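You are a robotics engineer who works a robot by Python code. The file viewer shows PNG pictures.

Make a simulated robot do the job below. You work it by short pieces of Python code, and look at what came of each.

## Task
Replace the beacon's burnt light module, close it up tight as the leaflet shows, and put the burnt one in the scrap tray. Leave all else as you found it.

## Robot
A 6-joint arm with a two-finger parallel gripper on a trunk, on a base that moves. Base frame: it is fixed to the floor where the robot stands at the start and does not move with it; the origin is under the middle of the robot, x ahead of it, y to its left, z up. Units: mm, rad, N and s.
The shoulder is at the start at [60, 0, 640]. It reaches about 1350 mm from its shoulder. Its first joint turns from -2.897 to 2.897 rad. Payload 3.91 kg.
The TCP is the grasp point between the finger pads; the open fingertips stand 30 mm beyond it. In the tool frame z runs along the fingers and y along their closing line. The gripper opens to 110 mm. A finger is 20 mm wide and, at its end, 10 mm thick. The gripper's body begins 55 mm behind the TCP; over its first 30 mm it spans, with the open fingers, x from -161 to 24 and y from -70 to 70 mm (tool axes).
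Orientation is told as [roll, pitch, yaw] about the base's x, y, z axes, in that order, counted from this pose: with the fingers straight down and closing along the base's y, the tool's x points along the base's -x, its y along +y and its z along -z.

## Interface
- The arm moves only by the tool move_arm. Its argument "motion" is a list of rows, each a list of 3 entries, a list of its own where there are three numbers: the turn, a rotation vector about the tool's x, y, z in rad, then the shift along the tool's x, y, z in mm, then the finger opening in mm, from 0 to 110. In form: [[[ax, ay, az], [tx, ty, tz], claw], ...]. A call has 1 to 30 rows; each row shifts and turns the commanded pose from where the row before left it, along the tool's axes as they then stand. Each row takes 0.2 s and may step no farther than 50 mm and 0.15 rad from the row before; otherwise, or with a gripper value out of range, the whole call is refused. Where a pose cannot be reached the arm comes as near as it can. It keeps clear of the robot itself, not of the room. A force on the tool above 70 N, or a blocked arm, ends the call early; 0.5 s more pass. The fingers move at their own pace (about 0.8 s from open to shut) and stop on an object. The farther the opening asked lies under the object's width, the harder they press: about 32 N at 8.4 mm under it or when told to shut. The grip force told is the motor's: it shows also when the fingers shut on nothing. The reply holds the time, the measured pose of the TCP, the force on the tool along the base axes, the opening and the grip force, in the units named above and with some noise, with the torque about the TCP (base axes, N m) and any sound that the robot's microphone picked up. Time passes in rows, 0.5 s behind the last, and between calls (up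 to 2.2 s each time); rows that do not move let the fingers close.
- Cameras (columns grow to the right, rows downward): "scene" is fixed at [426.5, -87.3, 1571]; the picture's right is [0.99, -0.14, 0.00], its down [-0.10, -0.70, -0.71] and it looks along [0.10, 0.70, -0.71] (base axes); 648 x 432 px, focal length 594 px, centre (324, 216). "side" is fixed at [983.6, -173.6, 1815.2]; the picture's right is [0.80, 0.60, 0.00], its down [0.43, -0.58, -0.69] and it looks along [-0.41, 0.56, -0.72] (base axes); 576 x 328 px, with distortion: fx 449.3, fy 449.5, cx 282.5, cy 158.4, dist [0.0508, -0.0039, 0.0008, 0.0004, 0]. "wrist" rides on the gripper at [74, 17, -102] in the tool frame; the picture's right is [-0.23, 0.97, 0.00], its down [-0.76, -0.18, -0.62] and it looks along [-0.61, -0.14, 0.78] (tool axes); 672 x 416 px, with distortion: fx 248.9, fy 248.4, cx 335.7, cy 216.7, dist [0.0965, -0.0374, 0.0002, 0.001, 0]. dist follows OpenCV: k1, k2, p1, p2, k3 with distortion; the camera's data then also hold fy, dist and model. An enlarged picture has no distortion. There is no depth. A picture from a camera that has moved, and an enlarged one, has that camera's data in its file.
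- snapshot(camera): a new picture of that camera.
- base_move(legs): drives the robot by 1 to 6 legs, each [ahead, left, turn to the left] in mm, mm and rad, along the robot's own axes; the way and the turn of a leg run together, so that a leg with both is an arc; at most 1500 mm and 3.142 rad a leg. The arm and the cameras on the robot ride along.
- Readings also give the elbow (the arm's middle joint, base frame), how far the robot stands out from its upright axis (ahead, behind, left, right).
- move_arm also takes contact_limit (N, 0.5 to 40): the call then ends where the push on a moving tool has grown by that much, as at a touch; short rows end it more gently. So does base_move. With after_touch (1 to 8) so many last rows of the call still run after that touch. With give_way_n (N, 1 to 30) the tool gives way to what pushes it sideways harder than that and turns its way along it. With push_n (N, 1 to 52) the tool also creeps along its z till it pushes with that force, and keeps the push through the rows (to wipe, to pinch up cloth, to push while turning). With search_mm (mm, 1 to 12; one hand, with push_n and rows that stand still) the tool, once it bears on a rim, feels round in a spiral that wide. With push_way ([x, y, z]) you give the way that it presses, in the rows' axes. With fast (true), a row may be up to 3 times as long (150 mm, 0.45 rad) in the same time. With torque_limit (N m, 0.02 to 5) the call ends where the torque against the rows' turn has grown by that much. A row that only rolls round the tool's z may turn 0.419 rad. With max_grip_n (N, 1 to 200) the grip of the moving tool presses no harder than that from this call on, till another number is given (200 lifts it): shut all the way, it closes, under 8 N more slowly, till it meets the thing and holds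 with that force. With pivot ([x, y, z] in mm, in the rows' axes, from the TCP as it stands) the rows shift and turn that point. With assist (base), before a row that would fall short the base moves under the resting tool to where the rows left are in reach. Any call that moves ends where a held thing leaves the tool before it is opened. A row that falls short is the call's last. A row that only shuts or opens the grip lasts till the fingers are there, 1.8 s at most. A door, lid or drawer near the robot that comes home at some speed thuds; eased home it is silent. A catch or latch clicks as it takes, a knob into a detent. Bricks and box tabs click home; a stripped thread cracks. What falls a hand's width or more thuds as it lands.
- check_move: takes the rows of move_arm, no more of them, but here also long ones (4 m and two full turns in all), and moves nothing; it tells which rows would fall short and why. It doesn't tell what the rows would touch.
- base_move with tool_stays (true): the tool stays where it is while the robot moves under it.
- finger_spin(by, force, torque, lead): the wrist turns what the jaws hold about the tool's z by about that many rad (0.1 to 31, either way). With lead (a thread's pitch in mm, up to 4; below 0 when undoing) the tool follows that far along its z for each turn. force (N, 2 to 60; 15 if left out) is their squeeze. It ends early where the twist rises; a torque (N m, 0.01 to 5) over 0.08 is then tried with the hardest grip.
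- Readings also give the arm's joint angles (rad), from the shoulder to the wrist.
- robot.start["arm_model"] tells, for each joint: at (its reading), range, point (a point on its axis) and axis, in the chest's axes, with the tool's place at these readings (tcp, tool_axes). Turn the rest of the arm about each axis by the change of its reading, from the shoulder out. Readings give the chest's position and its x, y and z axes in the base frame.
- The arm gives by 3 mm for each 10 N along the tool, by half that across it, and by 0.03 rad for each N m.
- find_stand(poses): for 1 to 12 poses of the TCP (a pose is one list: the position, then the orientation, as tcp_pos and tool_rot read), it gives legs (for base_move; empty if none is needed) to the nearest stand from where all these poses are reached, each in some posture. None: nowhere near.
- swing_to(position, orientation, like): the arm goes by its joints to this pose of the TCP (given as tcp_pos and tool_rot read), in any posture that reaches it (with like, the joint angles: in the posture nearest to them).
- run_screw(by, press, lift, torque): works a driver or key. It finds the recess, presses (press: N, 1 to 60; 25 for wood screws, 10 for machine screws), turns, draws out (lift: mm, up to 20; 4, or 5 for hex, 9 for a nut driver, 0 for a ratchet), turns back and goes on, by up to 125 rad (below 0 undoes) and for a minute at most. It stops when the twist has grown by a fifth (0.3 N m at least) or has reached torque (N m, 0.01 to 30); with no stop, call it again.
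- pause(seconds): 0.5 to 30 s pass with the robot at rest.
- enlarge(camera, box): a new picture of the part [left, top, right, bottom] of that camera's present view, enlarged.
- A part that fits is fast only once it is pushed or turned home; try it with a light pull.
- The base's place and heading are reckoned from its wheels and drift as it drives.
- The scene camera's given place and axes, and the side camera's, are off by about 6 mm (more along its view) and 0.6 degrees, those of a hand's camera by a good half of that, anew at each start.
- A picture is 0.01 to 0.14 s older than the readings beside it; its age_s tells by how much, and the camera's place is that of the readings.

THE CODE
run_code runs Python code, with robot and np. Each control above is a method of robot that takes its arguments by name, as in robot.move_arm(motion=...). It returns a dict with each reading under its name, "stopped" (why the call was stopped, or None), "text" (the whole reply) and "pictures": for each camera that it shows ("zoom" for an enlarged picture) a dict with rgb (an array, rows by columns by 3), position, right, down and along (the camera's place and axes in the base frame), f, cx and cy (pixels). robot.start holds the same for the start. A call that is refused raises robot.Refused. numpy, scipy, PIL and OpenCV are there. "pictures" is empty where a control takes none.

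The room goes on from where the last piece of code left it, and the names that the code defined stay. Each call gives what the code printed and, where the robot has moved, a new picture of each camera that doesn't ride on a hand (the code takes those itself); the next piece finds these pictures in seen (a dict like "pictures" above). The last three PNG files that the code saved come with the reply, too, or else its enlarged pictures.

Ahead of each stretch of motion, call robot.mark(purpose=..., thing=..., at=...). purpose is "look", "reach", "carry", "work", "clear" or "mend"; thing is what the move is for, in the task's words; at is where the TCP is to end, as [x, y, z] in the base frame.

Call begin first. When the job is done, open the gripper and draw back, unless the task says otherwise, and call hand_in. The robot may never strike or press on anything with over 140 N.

Request:
begin()

```text
The code runs in /workdir/runs/start0.
time_s: 0.0
tcp_pos: [212.3, 553.8, 1096.3]
tool_rot: [0.001, 0.002, 0.0]
wrist_force: [0.0, 0.3, -0.3]
ft_torque: [0.01, -0.01, 0.0]
opening: 110.1
grasp_force: 0.1
joint angles: [-1.304, -0.031, 0.0, 1.559, 0.0, 1.613, 1.304]
elbow: [66.7, 27.8, 1232.4]
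robot x, y, heading: [2.6, 1.2, 0.003]
stands out: [376.0, 305.0, 625.0, 305.0]
chest position: [61.6, 0.9, 639.8]
chest axes: [[1.0, 0.0, -0.0015], [0.0, 1.0, -0.0019], [0.0015, 0.0019, 1.0]]
at 0 s; pictures: scene, side
```

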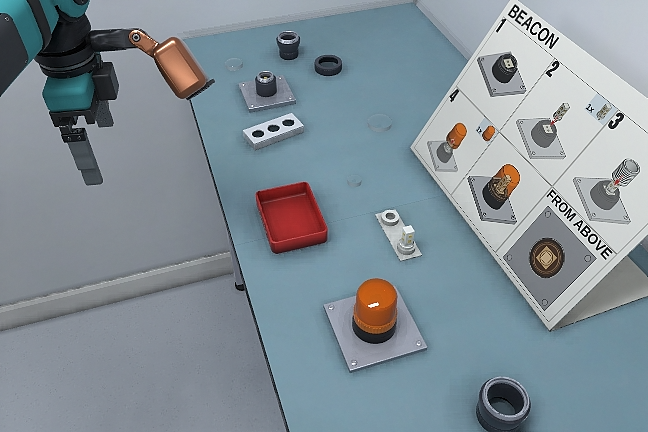

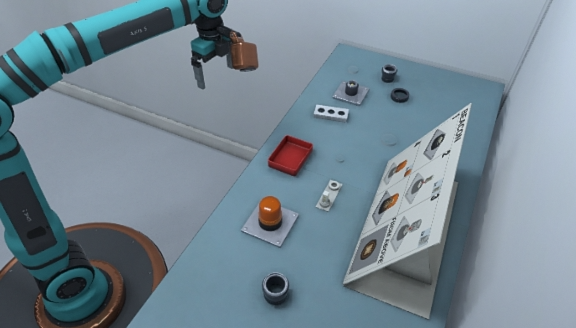

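```python
from PIL import Image
import cv2, json
def save(p,name,scale=1):
    im=Image.fromarray(np.array(p['rgb']).astype(np.uint8))
    if scale!=1: im=im.resize((int(im.width*scale),int(im.height*scale)),Image.LANCZOS)
    im.save(name)
print(robot.start.keys())
print(robot.start['arm_model'])
r=robot.enlarge(camera='scene',box=[410,0,648,220]); save(r['pictures']['zoom'],'a.png'); print(r['pictures']['zoom']['rgb'].shape)
r=robot.enlarge(camera='scene',box=[440,130,648,340]); save(r['pictures']['zoom'],'b.png')
r=robot.enlarge(camera='scene',box=[300,190,460,380]); save(r['pictures']['zoom'],'c.png')
print({k:v for k,v in r['pictures']['zoom'].items() if k!='rgb'})
```

```text
dict_keys(['stopped', 'text', 'time_s', 'tcp_pos', 'tool_rot', 'wrist_force', 'ft_torque', 'opening', 'grasp_force', 'joint angles', 'elbow', 'robot x, y, heading', 'stands out', 'chest position', 'chest axes', 'pictures', 'arm_model'])
{'at': [-1.30428, -0.03089, 0.0, 1.5584, -0.00017, 1.61268, 1.30411], 'range': [[-2.86234, 2.86234], [-1.46608, 2.05949], [0.0, 0.0], [0.03491, 2.56563], [-2.86234, 2.86234], [-2.00713, 2.00713], [-3.00197, 3.00197]], 'point': [[-0.7, -0.9, -149.4], [-0.9, -1.2, 0.6], [-2.6, -6.8, 178.4], [5.6, 24.7, 594.6], [51.0, 191.4, 648.8], [148.9, 550.0, 665.7], [149.1, 550.2, 595.7]], 'axis': [[0.0015, 0.0019, -1.0], [-0.9647, 0.2634, -0.0009], [0.0, 0.0, 0.0], [-0.9647, 0.2634, -0.0009], [0.2631, 0.9637, 0.0455], [-0.9647, 0.2634, -0.0011], [0.0021, 0.0033, -1.0]], 'slides': [False, False, False, False, False, False, False], 'tcp': [149.4, 550.6, 460.7], 'tool_axes': [[-1.0, -0.0002, -0.0021], [-0.0002, 1.0, 0.0033], [0.0021, 0.0033, -1.0]]}
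(432, 648, 3)
{'position': array([ 426.5,  -87.3, 1571. ]), 'right': array([ 0.9896, -0.1437,  0.    ]), 'down': array([-0.1018, -0.7014, -0.7055]), 'along': array([ 0.1014,  0.6982, -0.7087]), 'f': 1349.3, 'cx': 196.7, 'cy': 59.1, 'age_s': 0.071}
at 0 s; pictures: a.png, b.png, c.png
```

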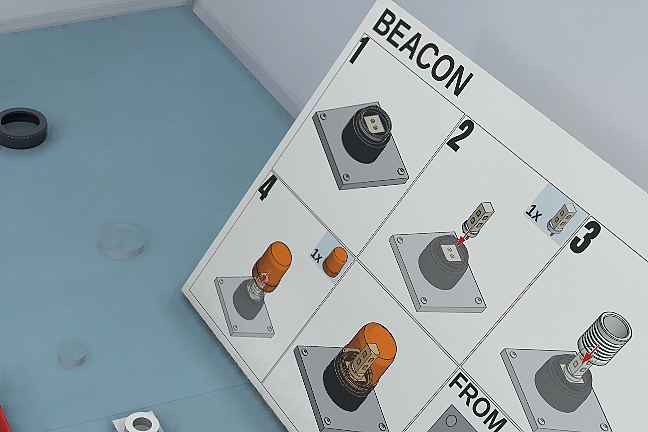

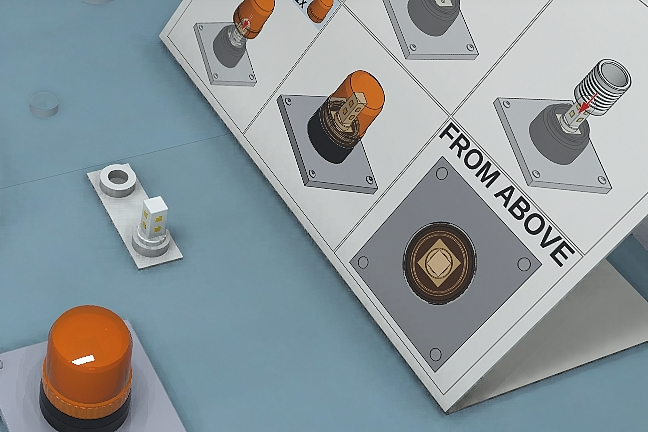

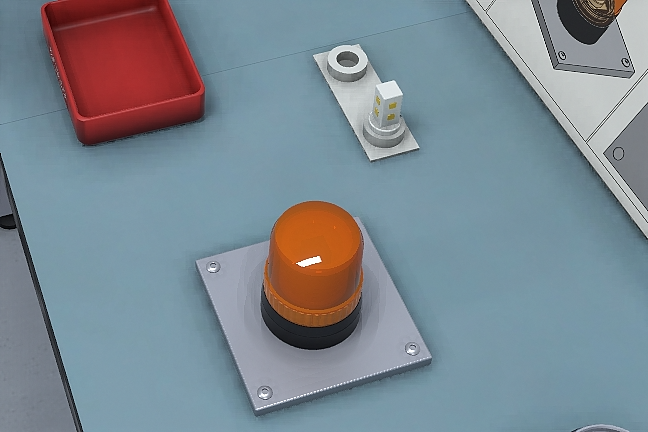

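```python
def zoom(cam,box,name,scale=1.5):
    r=robot.enlarge(camera=cam,box=box); p=r['pictures']['zoom']; save(p,name,scale); return p
zoom('scene',[465,40,573,112],'a.png')
zoom('scene',[510,85,625,165],'b.png')
zoom('scene',[555,130,648,230],'c.png')
```

```text
at 0 s; pictures: a.png, b.png, c.png
```

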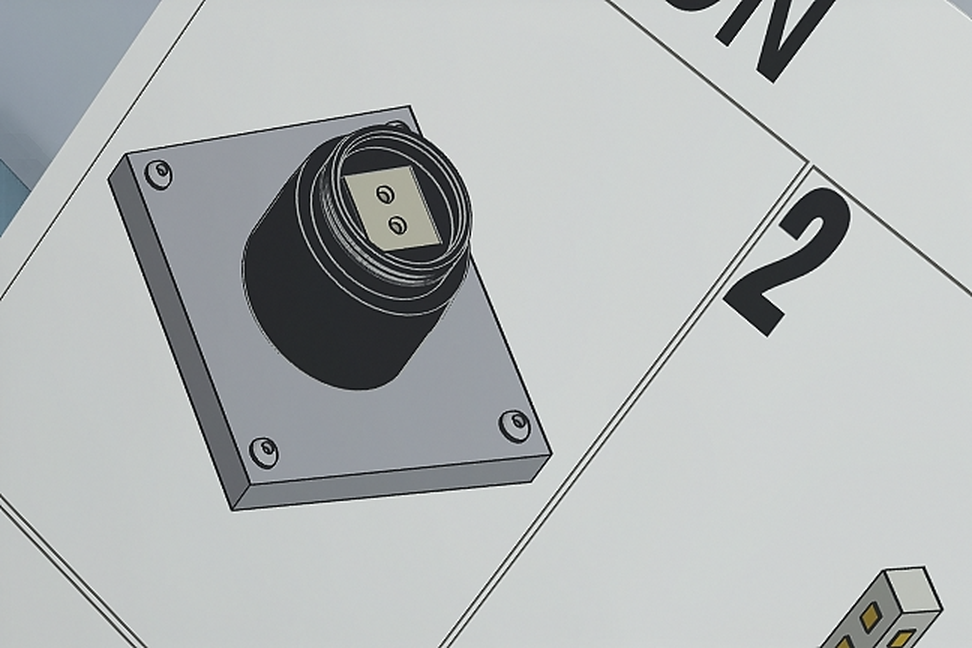

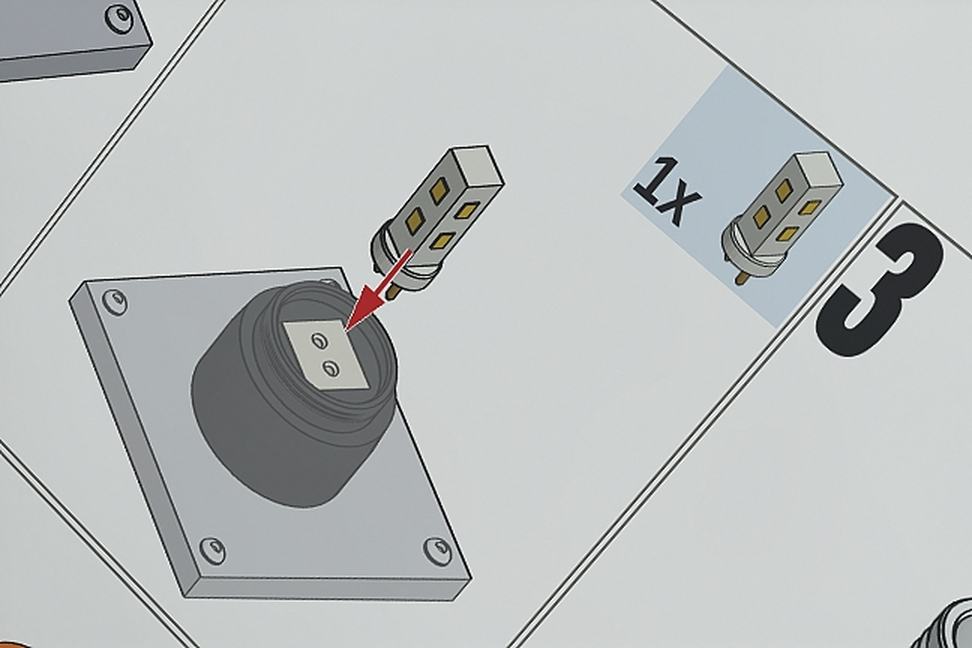

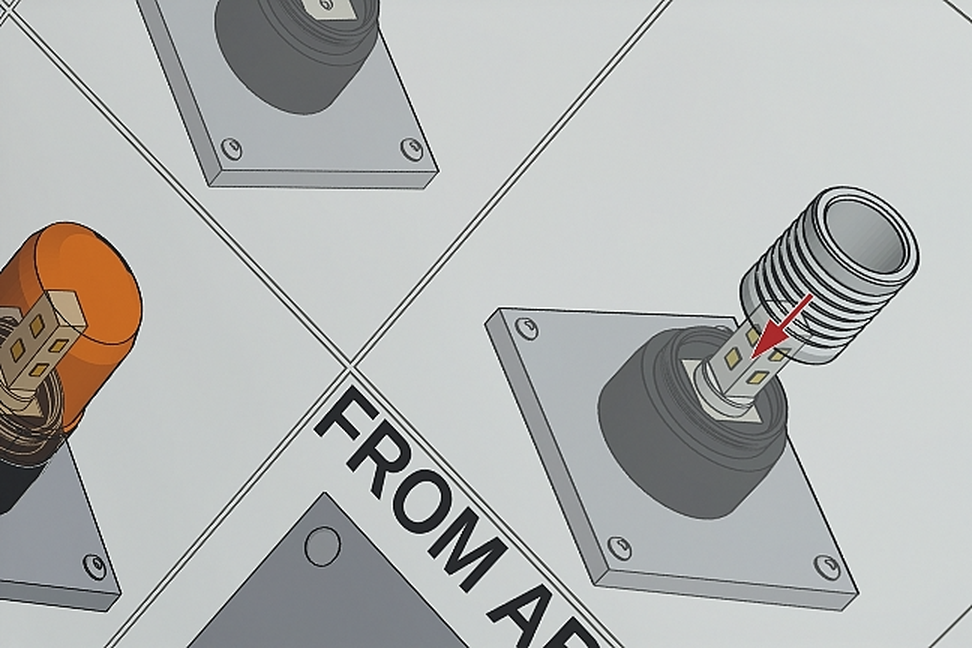

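```python
zoom('scene',[410,105,518,177],'a.png')
zoom('scene',[445,155,553,227],'b.png')
zoom('scene',[490,205,610,310],'c.png')
```

```text
at 0 s; pictures: a.png, b.png, c.png
```

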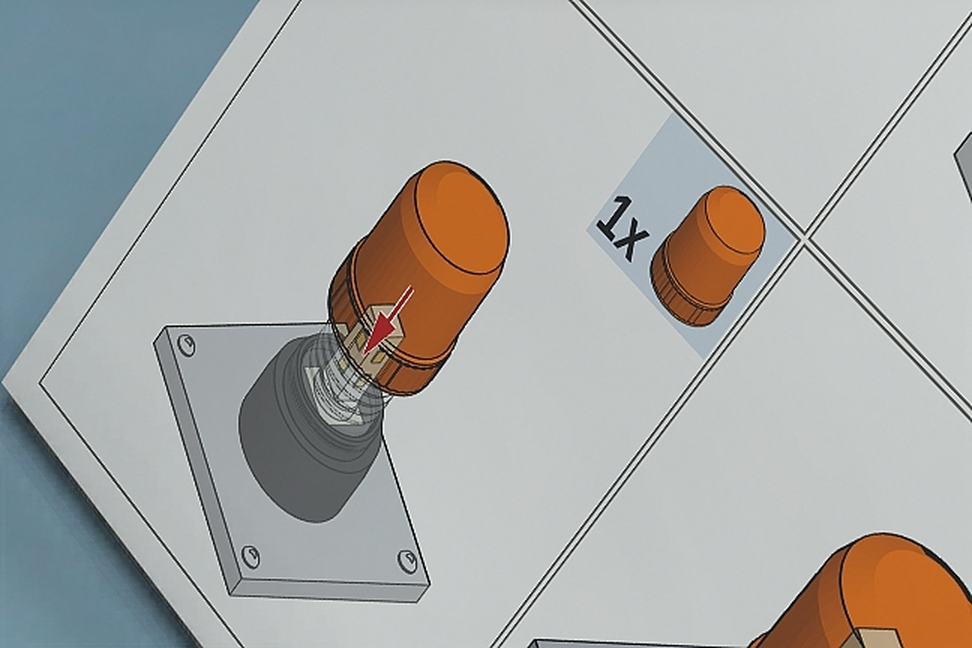

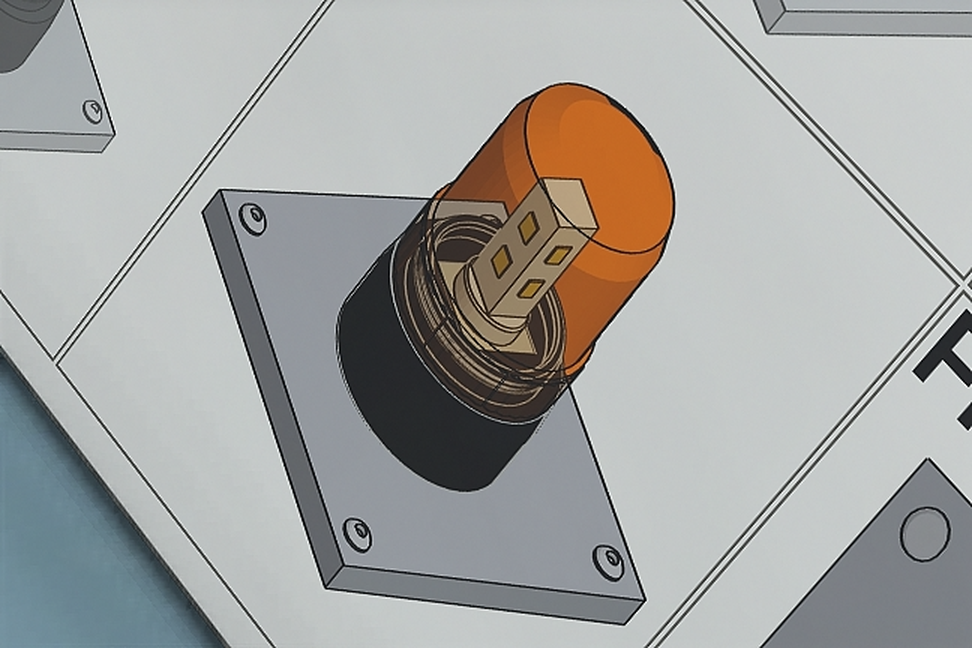

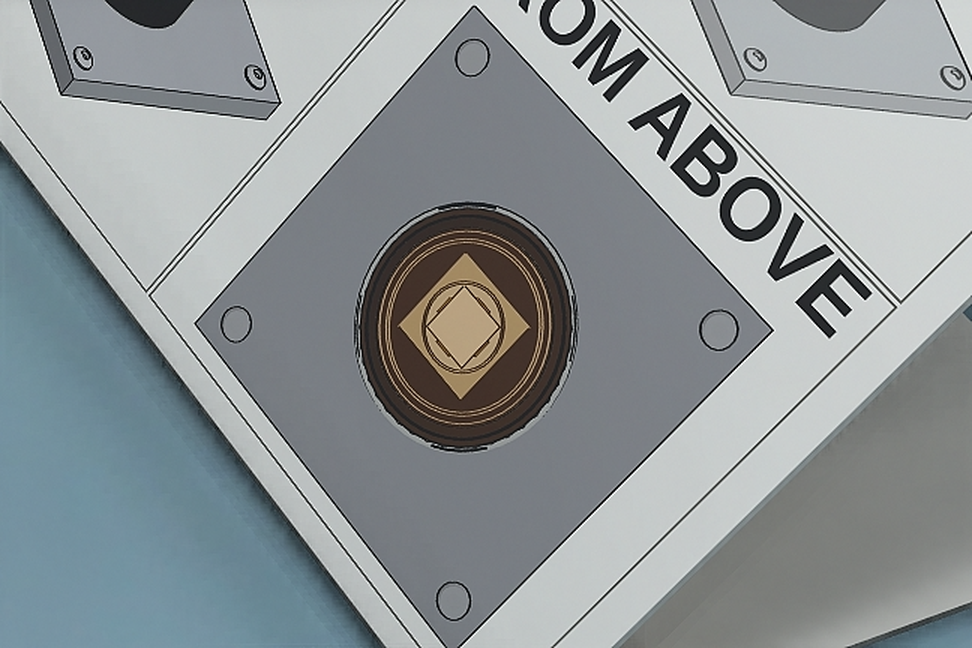

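```python
zoom('scene',[350,195,458,267],'a.png')
zoom('scene',[310,265,445,375],'b.png')
zoom('scene',[210,20,410,160],'c.png')
```

```text
at 0 s; pictures: a.png, b.png, c.png
```

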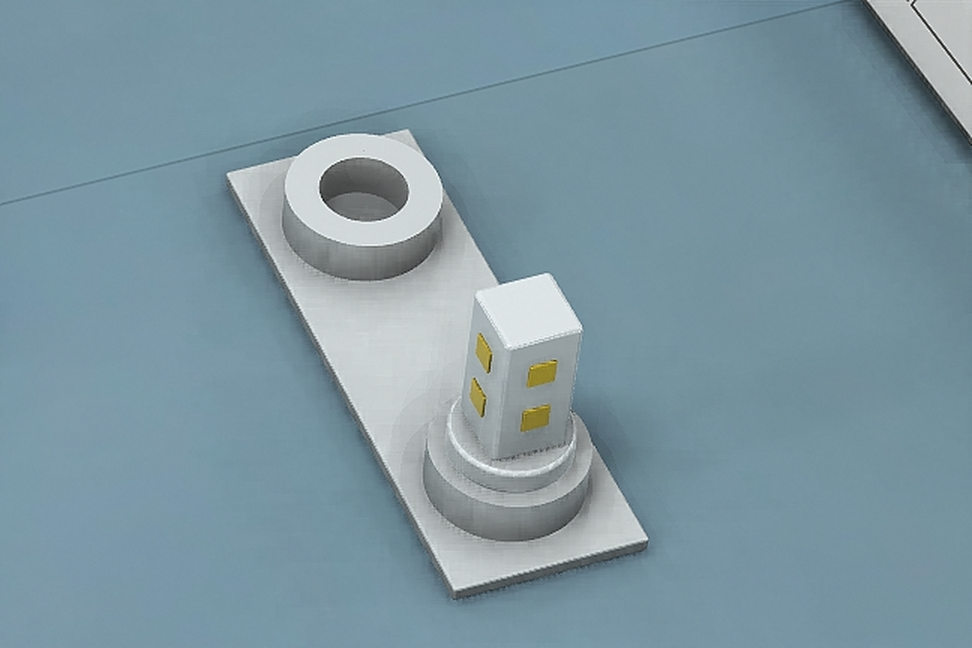

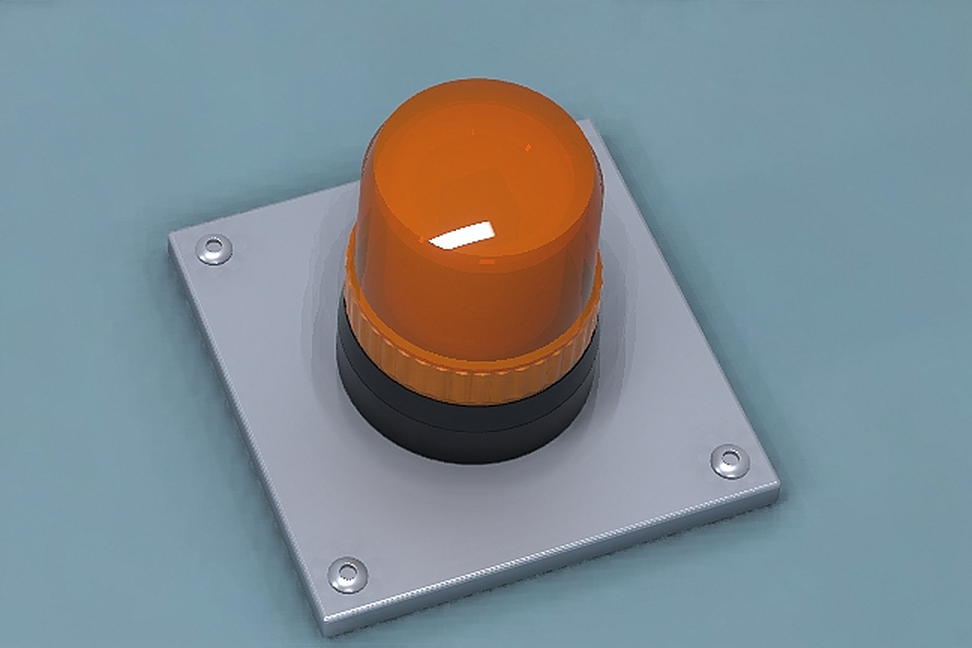

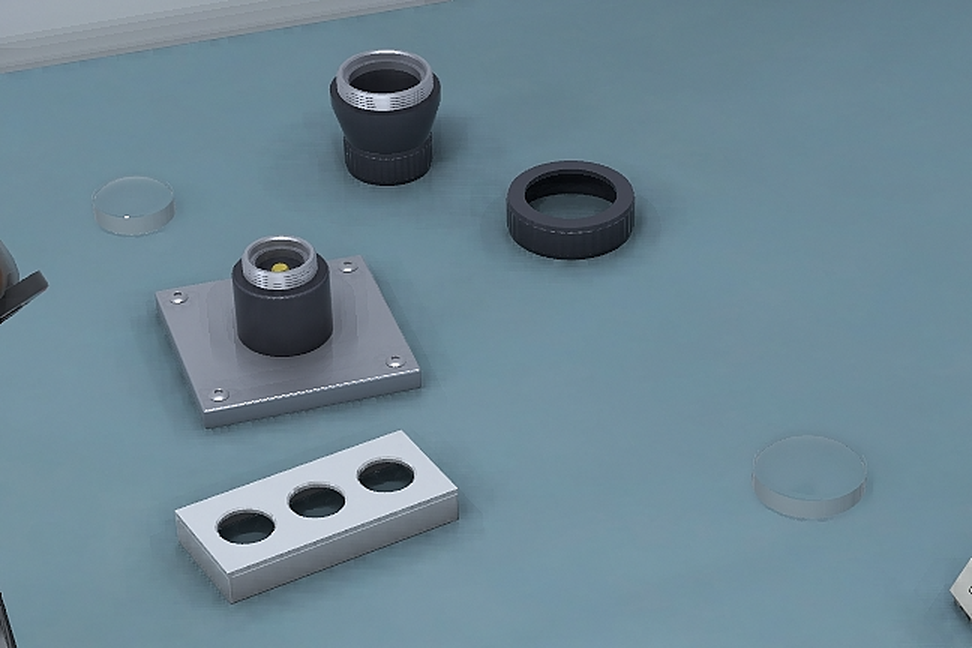

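```python
zoom('side',[225,170,355,255],'a.png')
zoom('side',[340,100,480,300],'b.png')
r=robot.snapshot(camera='wrist'); save(r['pictures']['wrist'],'c.png',1.5); print({k:v for k,v in r['pictures']['wrist'].items() if k!='rgb'})
for c in robot.start['pictures']: print(c,{k:v for k,v in robot.start['pictures'][c].items() if k!='rgb'})
```

```text
{'position': array([ 139.2,  571.7, 1198. ]), 'right': array([ 2.270e-01,  9.739e-01, -7.000e-04]), 'down': array([ 0.762 , -0.1772,  0.6229]), 'along': array([ 0.6065, -0.1419, -0.7823]), 'f': 248.9, 'cx': 335.7, 'cy': 216.7, 'fy': 248.4, 'dist': array([ 0.0965, -0.0374,  0.0002,  0.001 ,  0.    ]), 'model': 'radial', 'age_s': 0.045}
scene {'position': array([ 426.5,  -87.3, 1571. ]), 'right': array([ 0.9896, -0.1437,  0.    ]), 'down': array([-0.1018, -0.7014, -0.7055]), 'along': array([ 0.1014,  0.6982, -0.7087]), 'f': 593.5, 'cx': 324.0, 'cy': 216.0, 'age_s': 0.071}
wrist {'position': array([ 139.2,  571.7, 1198. ]), 'right': array([ 2.270e-01,  9.739e-01, -7.000e-04]), 'down': array([ 0.762 , -0.1772,  0.6229]), 'along': array([ 0.6065, -0.1419, -0.7823]), 'f': 248.9, 'cx': 335.7, 'cy': 216.7, 'fy': 248.4, 'dist': array([ 0.0965, -0.0374,  0.0002,  0.001 ,  0.    ]), 'model': 'radial', 'age_s': 0.045}
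side {'position': array([ 983.6, -173.6, 1815.2]), 'right': array([0.8025, 0.5966, 0.    ]), 'down': array([ 0.4297, -0.5779, -0.6938]), 'along': array([-0.4139,  0.5568, -0.7202]), 'f': 449.3, 'cx': 282.5, 'cy': 158.4, 'fy': 449.5, 'dist': array([ 0.0508, -0.0039,  0.0008,  0.0004,  0.    ]), 'model': 'radial', 'age_s': 0.116}
at 0 s; pictures: a.png, b.png, c.png
```

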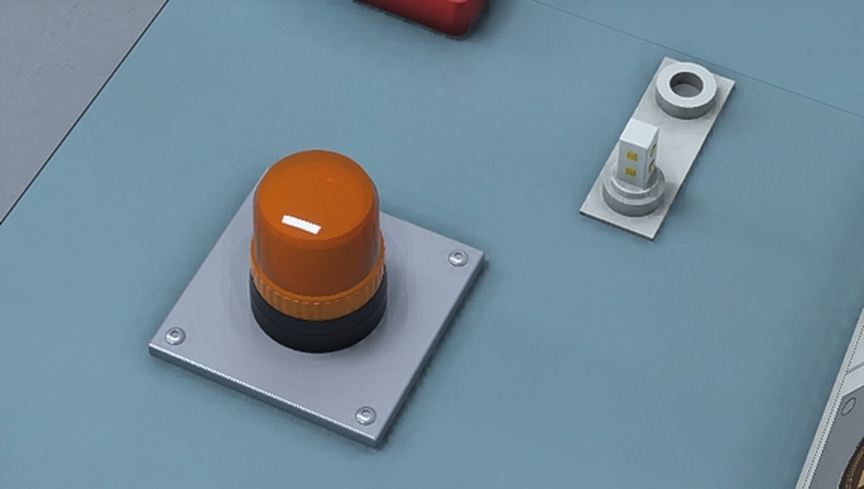

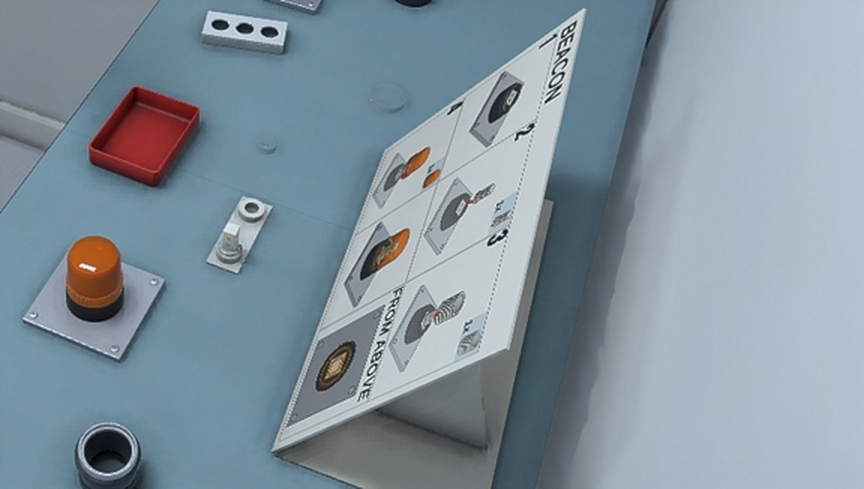

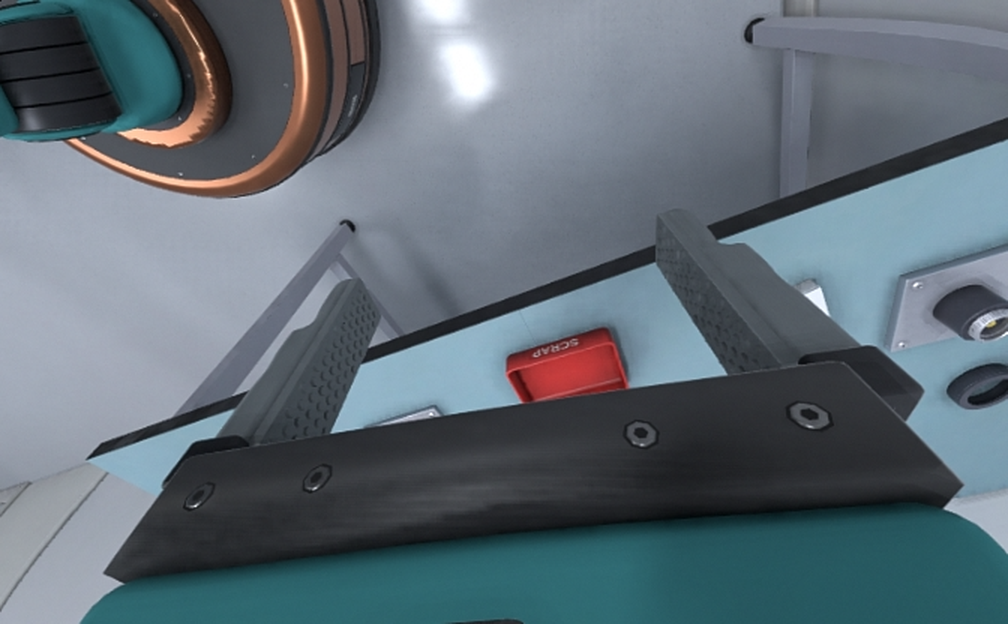

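```python
Z={}
def zoom(cam,box,name,scale=1.5,key=None):
    r=robot.enlarge(camera=cam,box=box); p=dict(r['pictures']['zoom']); save(p,name,scale); p['scale']=scale
    if key: Z[key]=p
    return p
def ray(p,u,v):
    s=p.get('scale',1)
    u=(u+0.5)/s-0.5; v=(v+0.5)/s-0.5
    x=(u-p['cx'])/p['f']; y=(v-p['cy'])/p.get('fy',p['f'])
    if 'dist' in p and p['dist'] is not None:
        pt=cv2.undistortPoints(np.array([[[x,y]]],float),np.eye(3),np.array(p['dist'],float))
        x,y=pt[0,0]
    d=np.array(p['right'])*x+np.array(p['down'])*y+np.array(p['along'])
    return np.array(p['position'],float),d/np.linalg.norm(d)
def proj(p,X):
    X=np.atleast_2d(np.array(X,float))-np.array(p['position'])
    x=X@np.array(p['right'])/(X@np.array(p['along'])); y=X@np.array(p['down'])/(X@np.array(p['along']))
    if 'dist' in p and p['dist'] is not None:
        k1,k2,p1,p2,k3=p['dist']; r2=x*x+y*y; k=1+k1*r2+k2*r2*r2+k3*r2**3
        x,y=x*k+2*p1*x*y+p2*(r2+2*x*x), y*k+p1*(r2+2*y*y)+2*p2*x*y
    u=x*p['f']+p['cx']; v=y*p.get('fy',p['f'])+p['cy']
    s=p.get('scale',1)
    return np.stack([(u+0.5)*s-0.5,(v+0.5)*s-0.5],-1)
def tri(*rays):
    A=np.zeros((3,3)); b=np.zeros(3)
    for o,d in rays:
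        M=np.eye(3)-np.outer(d,d); A+=M; b+=M@o
    X=np.linalg.solve(A,b)
    return X,[float(np.linalg.norm(np.cross(X-o,d))) for o,d in rays]
def onz(r,z):
    o,d=r; return o+d*(z-o[2])/d[2]
np.set_printoptions(precision=2,suppress=True)
zoom('scene',[310,265,445,375],'a.png',key='sc_b')
zoom('side',[225,188,321,256],'b.png',scale=2,key='si_b')
zoom('side',[290,165,386,219],'c.png',scale=2,key='si_m')
zoom('scene',[350,195,458,267],'d.png',key='sc_m')
import os; os.remove('d.png')
for k in Z: print(k,Z[k]['rgb'].shape,Z[k]['f'],Z[k]['cx'],Z[k]['cy'],Z[k].keys())
```

```text
sc_b (432, 648, 3) 2330.7 113.9 -192.4 dict_keys(['position', 'right', 'down', 'along', 'f', 'cx', 'cy', 'age_s', 'rgb', 'scale'])
si_b (326, 576, 3) 2163.7 333.7 -142.3 dict_keys(['position', 'right', 'down', 'along', 'f', 'cx', 'cy', 'age_s', 'rgb', 'scale'])
si_m (326, 576, 3) 2704.0 -45.2 -38.8 dict_keys(['position', 'right', 'down', 'along', 'f', 'cx', 'cy', 'age_s', 'rgb', 'scale'])
sc_m (432, 648, 3) 3560.7 -156.0 126.0 dict_keys(['position', 'right', 'down', 'along', 'f', 'cx', 'cy', 'age_s', 'rgb', 'scale'])
at 0 s; pictures: a.png, b.png, c.png
```

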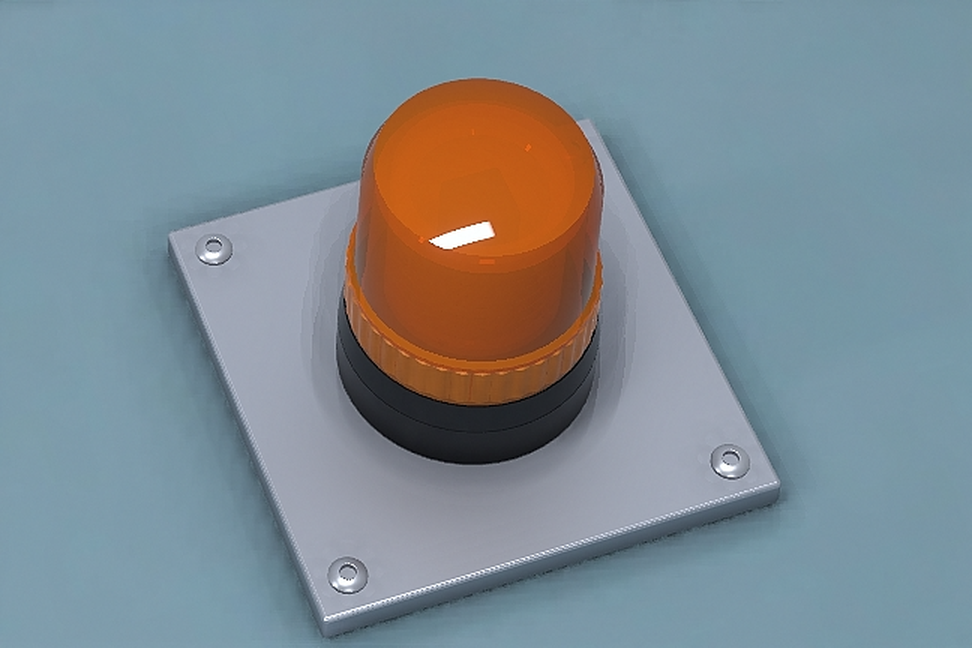

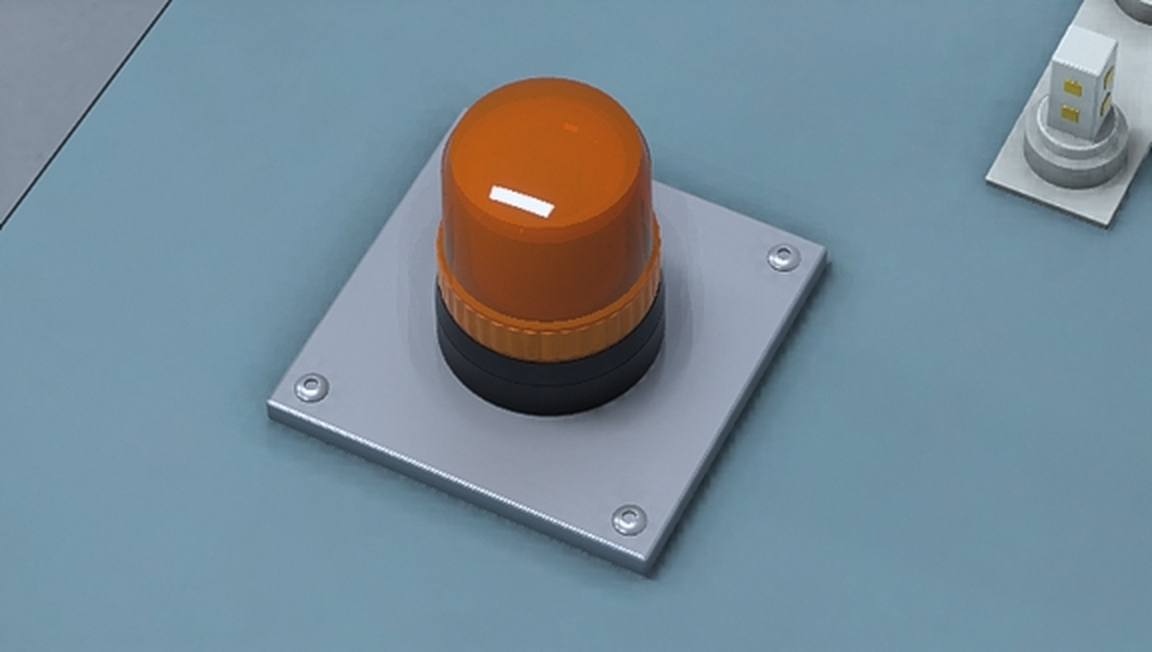

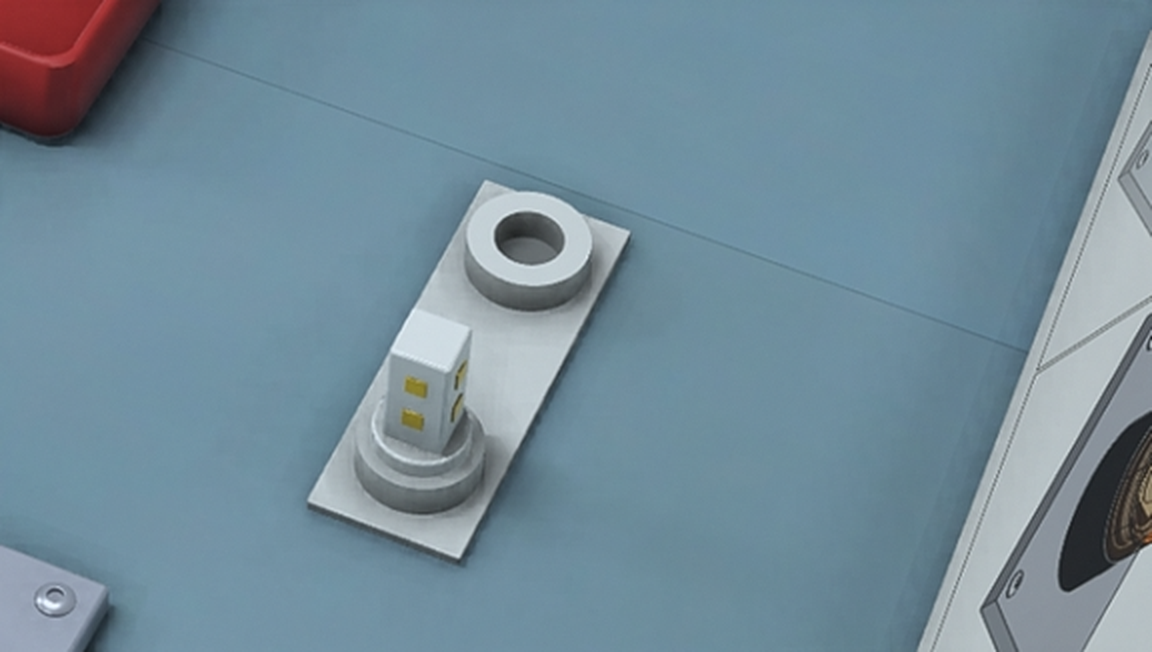

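```python
a,b=Z['sc_b'],Z['si_b']
B,e=tri(ray(a,347,571),ray(b,311,383)); print('B',B,e)
C,e=tri(ray(a,730,457),ray(b,629,516)); print('C',C,e)
zs=(B[2]+C[2])/2
A=onz(ray(a,213,245),zs); D=onz(ray(b,784,254),zs); print(A,D)
print('corner B',tri(ray(a,324,620),ray(b,268,401)))
print('corner C',tri(ray(a,779,483),ray(b,648,558)))
print('corner C bot',tri(ray(a,778,501),ray(b,648,575)))
print('center',(A+C)/2,(B+D)/2, np.linalg.norm(A-B),np.linalg.norm(C-B),np.linalg.norm(C-D), np.degrees(np.arctan2(*(C-B)[[1,0]])),np.degrees(np.arctan2(*(A-B)[[1,0]])),np.degrees(np.arctan2(*(D-C)[[1,0]])))
m,n=Z['sc_m'],Z['si_m']
for nm,p,q in [('top -x-y',(508,349),(390,351)),('top +x-y',(583,329),(447,371)),('top +x+y',(550,273),(472,327)),('top -x+y',(475,292),(416,309)),
  ('pl -x-y',(454,590),(308,501)),('pl +x-y',(648,541),(461,557)),('pl+x+y',(408,129),(631,231)),('pl-x+y',(227,173),(485,180)),('ring',(364,189),(529,237))]:
    print(nm,tri(ray(m,*p),ray(n,*q)))
s0,s1=robot.start['pictures']['scene'],robot.start['pictures']['side']
for nm,p,q in [('tray -x-y',(271,244),(269,158)),('tray +x-y',(327,229),(297,168)),('tray +x+y',(307,182),(313,144)),('tray -x+y',(256,192),(287,136)),
 ('leaf near bottom',(550,330),(344,284)),('leaf far bottom',(411,148),(386,164)),('pipe',(503,399),(276,284)),('disc1',(354,181),(341,160)),('disc2',(379,122),(390,141))]:
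    print(nm,tri(ray(s0,*p),ray(s1,*q)))
```

```text
B [522.81 298.27 899.79] [7.820306920015137, 7.820306920015143]
C [612.35 314.94 899.14] [7.617513282035844, 7.617513282035734]
[506.9  397.62 899.46] [598.74 395.22 899.46]
corner B (array([516.17, 288.88, 896.91]), [7.845373039082197, 7.8453730390820064])
corner C (array([622.36, 309.34, 895.68]), [7.273945166529837, 7.273945166529827])
corner C bot (array([622.8 , 308.76, 889.13]), [7.289584272852626, 7.289584272852621])
center [559.62 356.28 899.3 ] [560.78 346.74 899.62] 100.62102995503645 91.07923018761268 81.42314554283304 10.549305051715853 99.10154981558512 99.62131365766045
top -x-y (array([631.01, 473.7 , 937.56]), [7.173633187560563, 7.17363318756032])
top +x-y (array([643.86, 475.72, 938.26]), [7.122894712609037, 7.122894712608872])
top +x+y (array([641.65, 488.75, 938.37]), [7.047463933930939, 7.047463933930814])
top -x+y (array([628.88, 487.04, 937.2 ]), [7.312790947818701, 7.312790947818658])
pl -x-y (array([622.76, 459.61, 895.06]), [7.529504071671006, 7.529504071670984])
pl +x-y (array([657.35, 466.29, 894.68]), [7.094293020397571, 7.094293020397658])
pl+x+y (array([639.22, 564.36, 897.73]), [7.419684782689181, 7.4196847826890036])
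pl-x+y (array([604.86, 557.48, 898.18]), [7.55155087086585, 7.55155087086599])
ring (array([625.38, 542.11, 906.74]), [7.351394934398195, 7.351394934398057])
tray -x-y (array([434.49, 504.  , 917.89]), [4.088895611004177, 4.0888956110040695])
tray +x-y (array([520.41, 517.81, 921.57]), [4.909128541880348, 4.909128541880427])
tray +x+y (array([503.71, 620.12, 925.44]), [6.759302293679462, 6.759302293679412])
tray -x+y (array([421.29, 607.76, 922.9 ]), [9.013127785126626, 9.013127785126816])
leaf near bottom (array([794.99, 315.95, 891.07]), [5.595109961686222, 5.595109961686135])
leaf far bottom (array([698.99, 696.91, 907.01]), [11.131383429964341, 11.131383429964377])
pipe (array([683.47, 212.01, 923.36]), [6.662570692415066, 6.662570692415099])
disc1 (array([586.71, 643.06, 894.47]), [8.516450340115016, 8.516450340114838])
disc2 (array([662.34, 794.05, 898.22]), [9.789781219865013, 9.789781219864933])
at 0 s; pictures: none, as the robot has not moved
```

```python
zoom('scene',[40,100,148,200],'a.png',key='sc_g0')
zoom('side',[160,40,256,100],'b.png',scale=2,key='si_g0')
zoom('wrist',[120,110,560,330],'c.png',scale=2,key='w0_f')
from scipy.spatial.transform import Rotation as Rot
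R0=np.diag([-1.,1,-1])
def Rtool(rpy): return Rot.from_euler('xyz',rpy).as_matrix()@R0
st=robot.start
Rt=Rtool(st['tool_rot']); pt=np.array(st['tcp_pos'])
pts=np.array([[sx*10,sy*55,30] for sy in(-1,1) for sx in(-1,1)])
for k in ['sc_g0','si_g0','w0_f']: print(k,proj(Z[k],pt+pts@Rt.T))
print(st['text'])
```

```text
sc_g0 [[500.99 575.67]
 [394.64 585.56]
 [564.7  231.22]
 [468.45 239.32]]
si_g0 [[548.76 505.67]
 [490.69 476.7 ]
 [838.08 300.73]
 [780.91 274.43]]
w0_f [[407.96 377.58]
 [363.73 295.18]
 [958.49 269.85]
 [958.4  168.3 ]]
time_s: 0.0
tcp_pos: [212.3, 553.8, 1096.3]
tool_rot: [0.001, 0.002, 0.0]
wrist_force: [0.0, 0.3, -0.3]
ft_torque: [0.01, -0.01, 0.0]
opening: 110.1
grasp_force: 0.1
joint angles: [-1.304, -0.031, 0.0, 1.559, 0.0, 1.613, 1.304]
elbow: [66.7, 27.8, 1232.4]
robot x, y, heading: [2.6, 1.2, 0.003]
stands out: [376.0, 305.0, 625.0, 305.0]
chest position: [61.6, 0.9, 639.8]
chest axes: [[1.0, 0.0, -0.0015], [0.0, 1.0, -0.0019], [0.0015, 0.0019, 1.0]]
at 0 s; pictures: a.png, b.png, c.png
```

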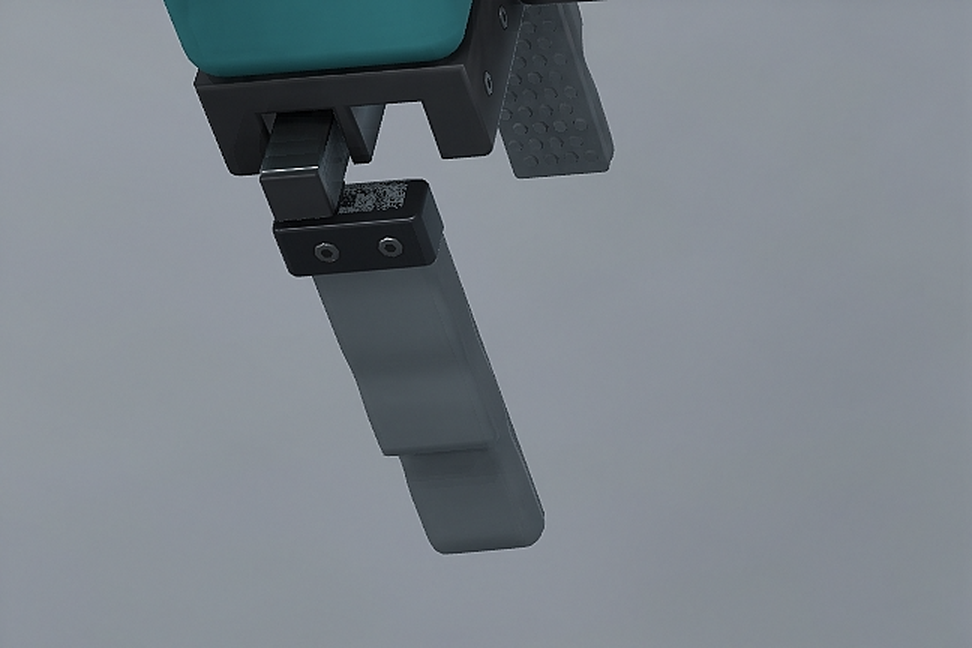

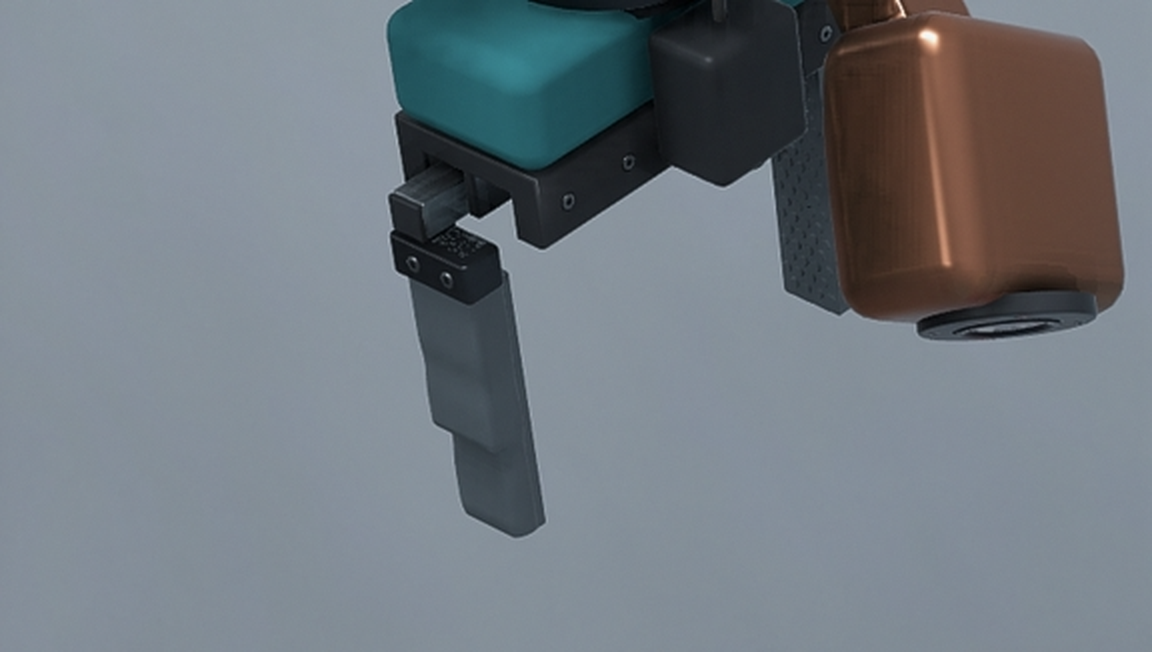

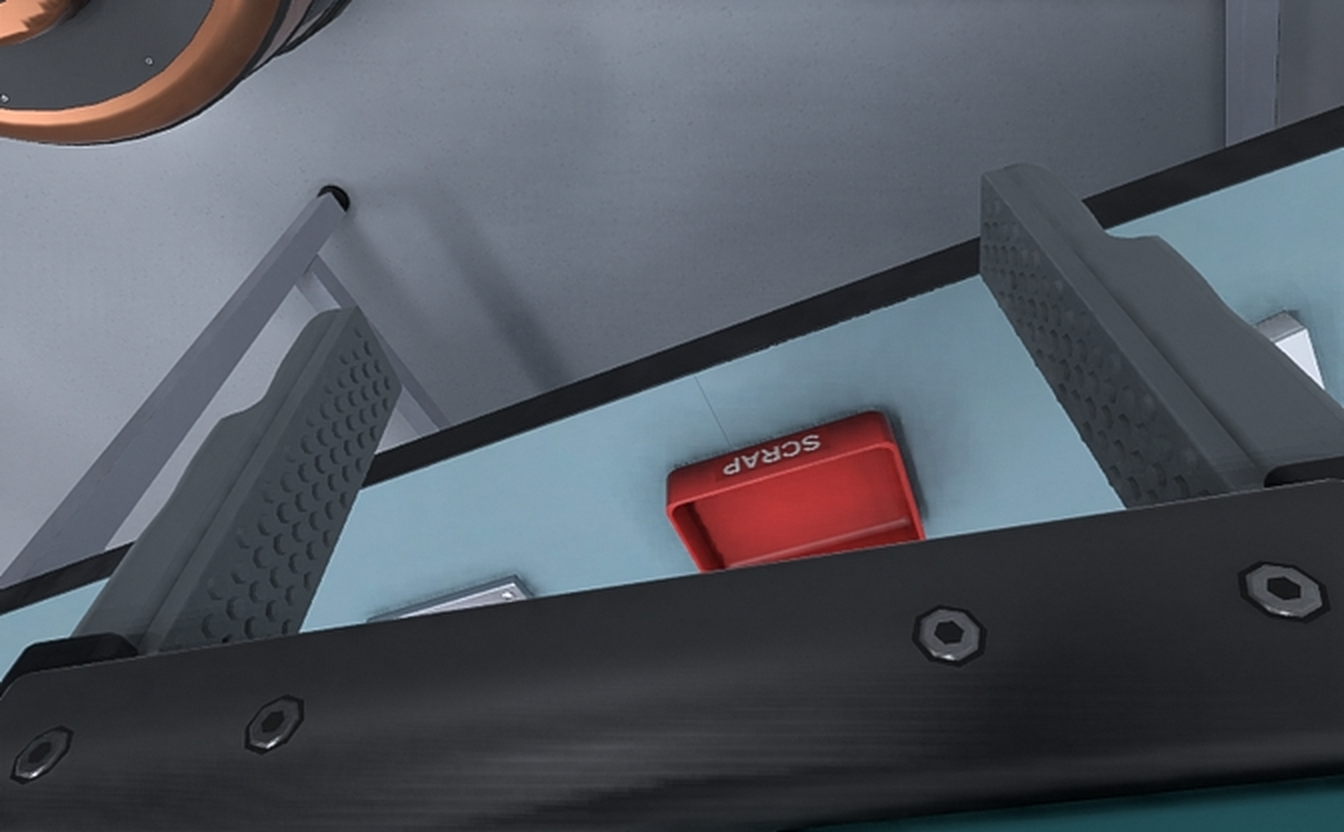

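```python
np.set_printoptions(precision=3,suppress=True)
for i in range(4):
    r=robot.snapshot(camera='wrist'); p=r['pictures']['wrist']
    print(r.get('tcp_pos'),r.get('tool_rot'),p['position'],p['along'],r.get('time_s'))
print(r.keys()); print(r['text'])
zoom('wrist',[190,180,302,250],'a.png',key='w0_l')
zoom('wrist',[400,120,512,190],'b.png',key='w0_r')
zoom('wrist',[240,200,440,300],'c.png',key='w0_t')
for k in ['w0_l','w0_r']: print(k,proj(Z[k],pt+pts@Rt.T))
```

```text
None None [ 139.2  571.7 1198. ] [ 0.607 -0.142 -0.782] None
None None [ 139.2  571.7 1198. ] [ 0.607 -0.142 -0.782] None
None None [ 139.2  571.7 1198. ] [ 0.607 -0.142 -0.782] None
None None [ 139.2  571.7 1198. ] [ 0.607 -0.142 -0.782] None
dict_keys(['stopped', 'text', 'taken', 'pictures'])
taken
w0_l [[ 582.144  247.121]
 [ 458.97    17.674]
 [2115.163  -52.868]
 [2114.916 -335.646]]
w0_r [[-1255.359   775.341]
 [-1379.581   543.943]
 [  290.695   472.801]
 [  290.446   187.619]]
at 0 s; pictures: a.png, b.png, c.png
```

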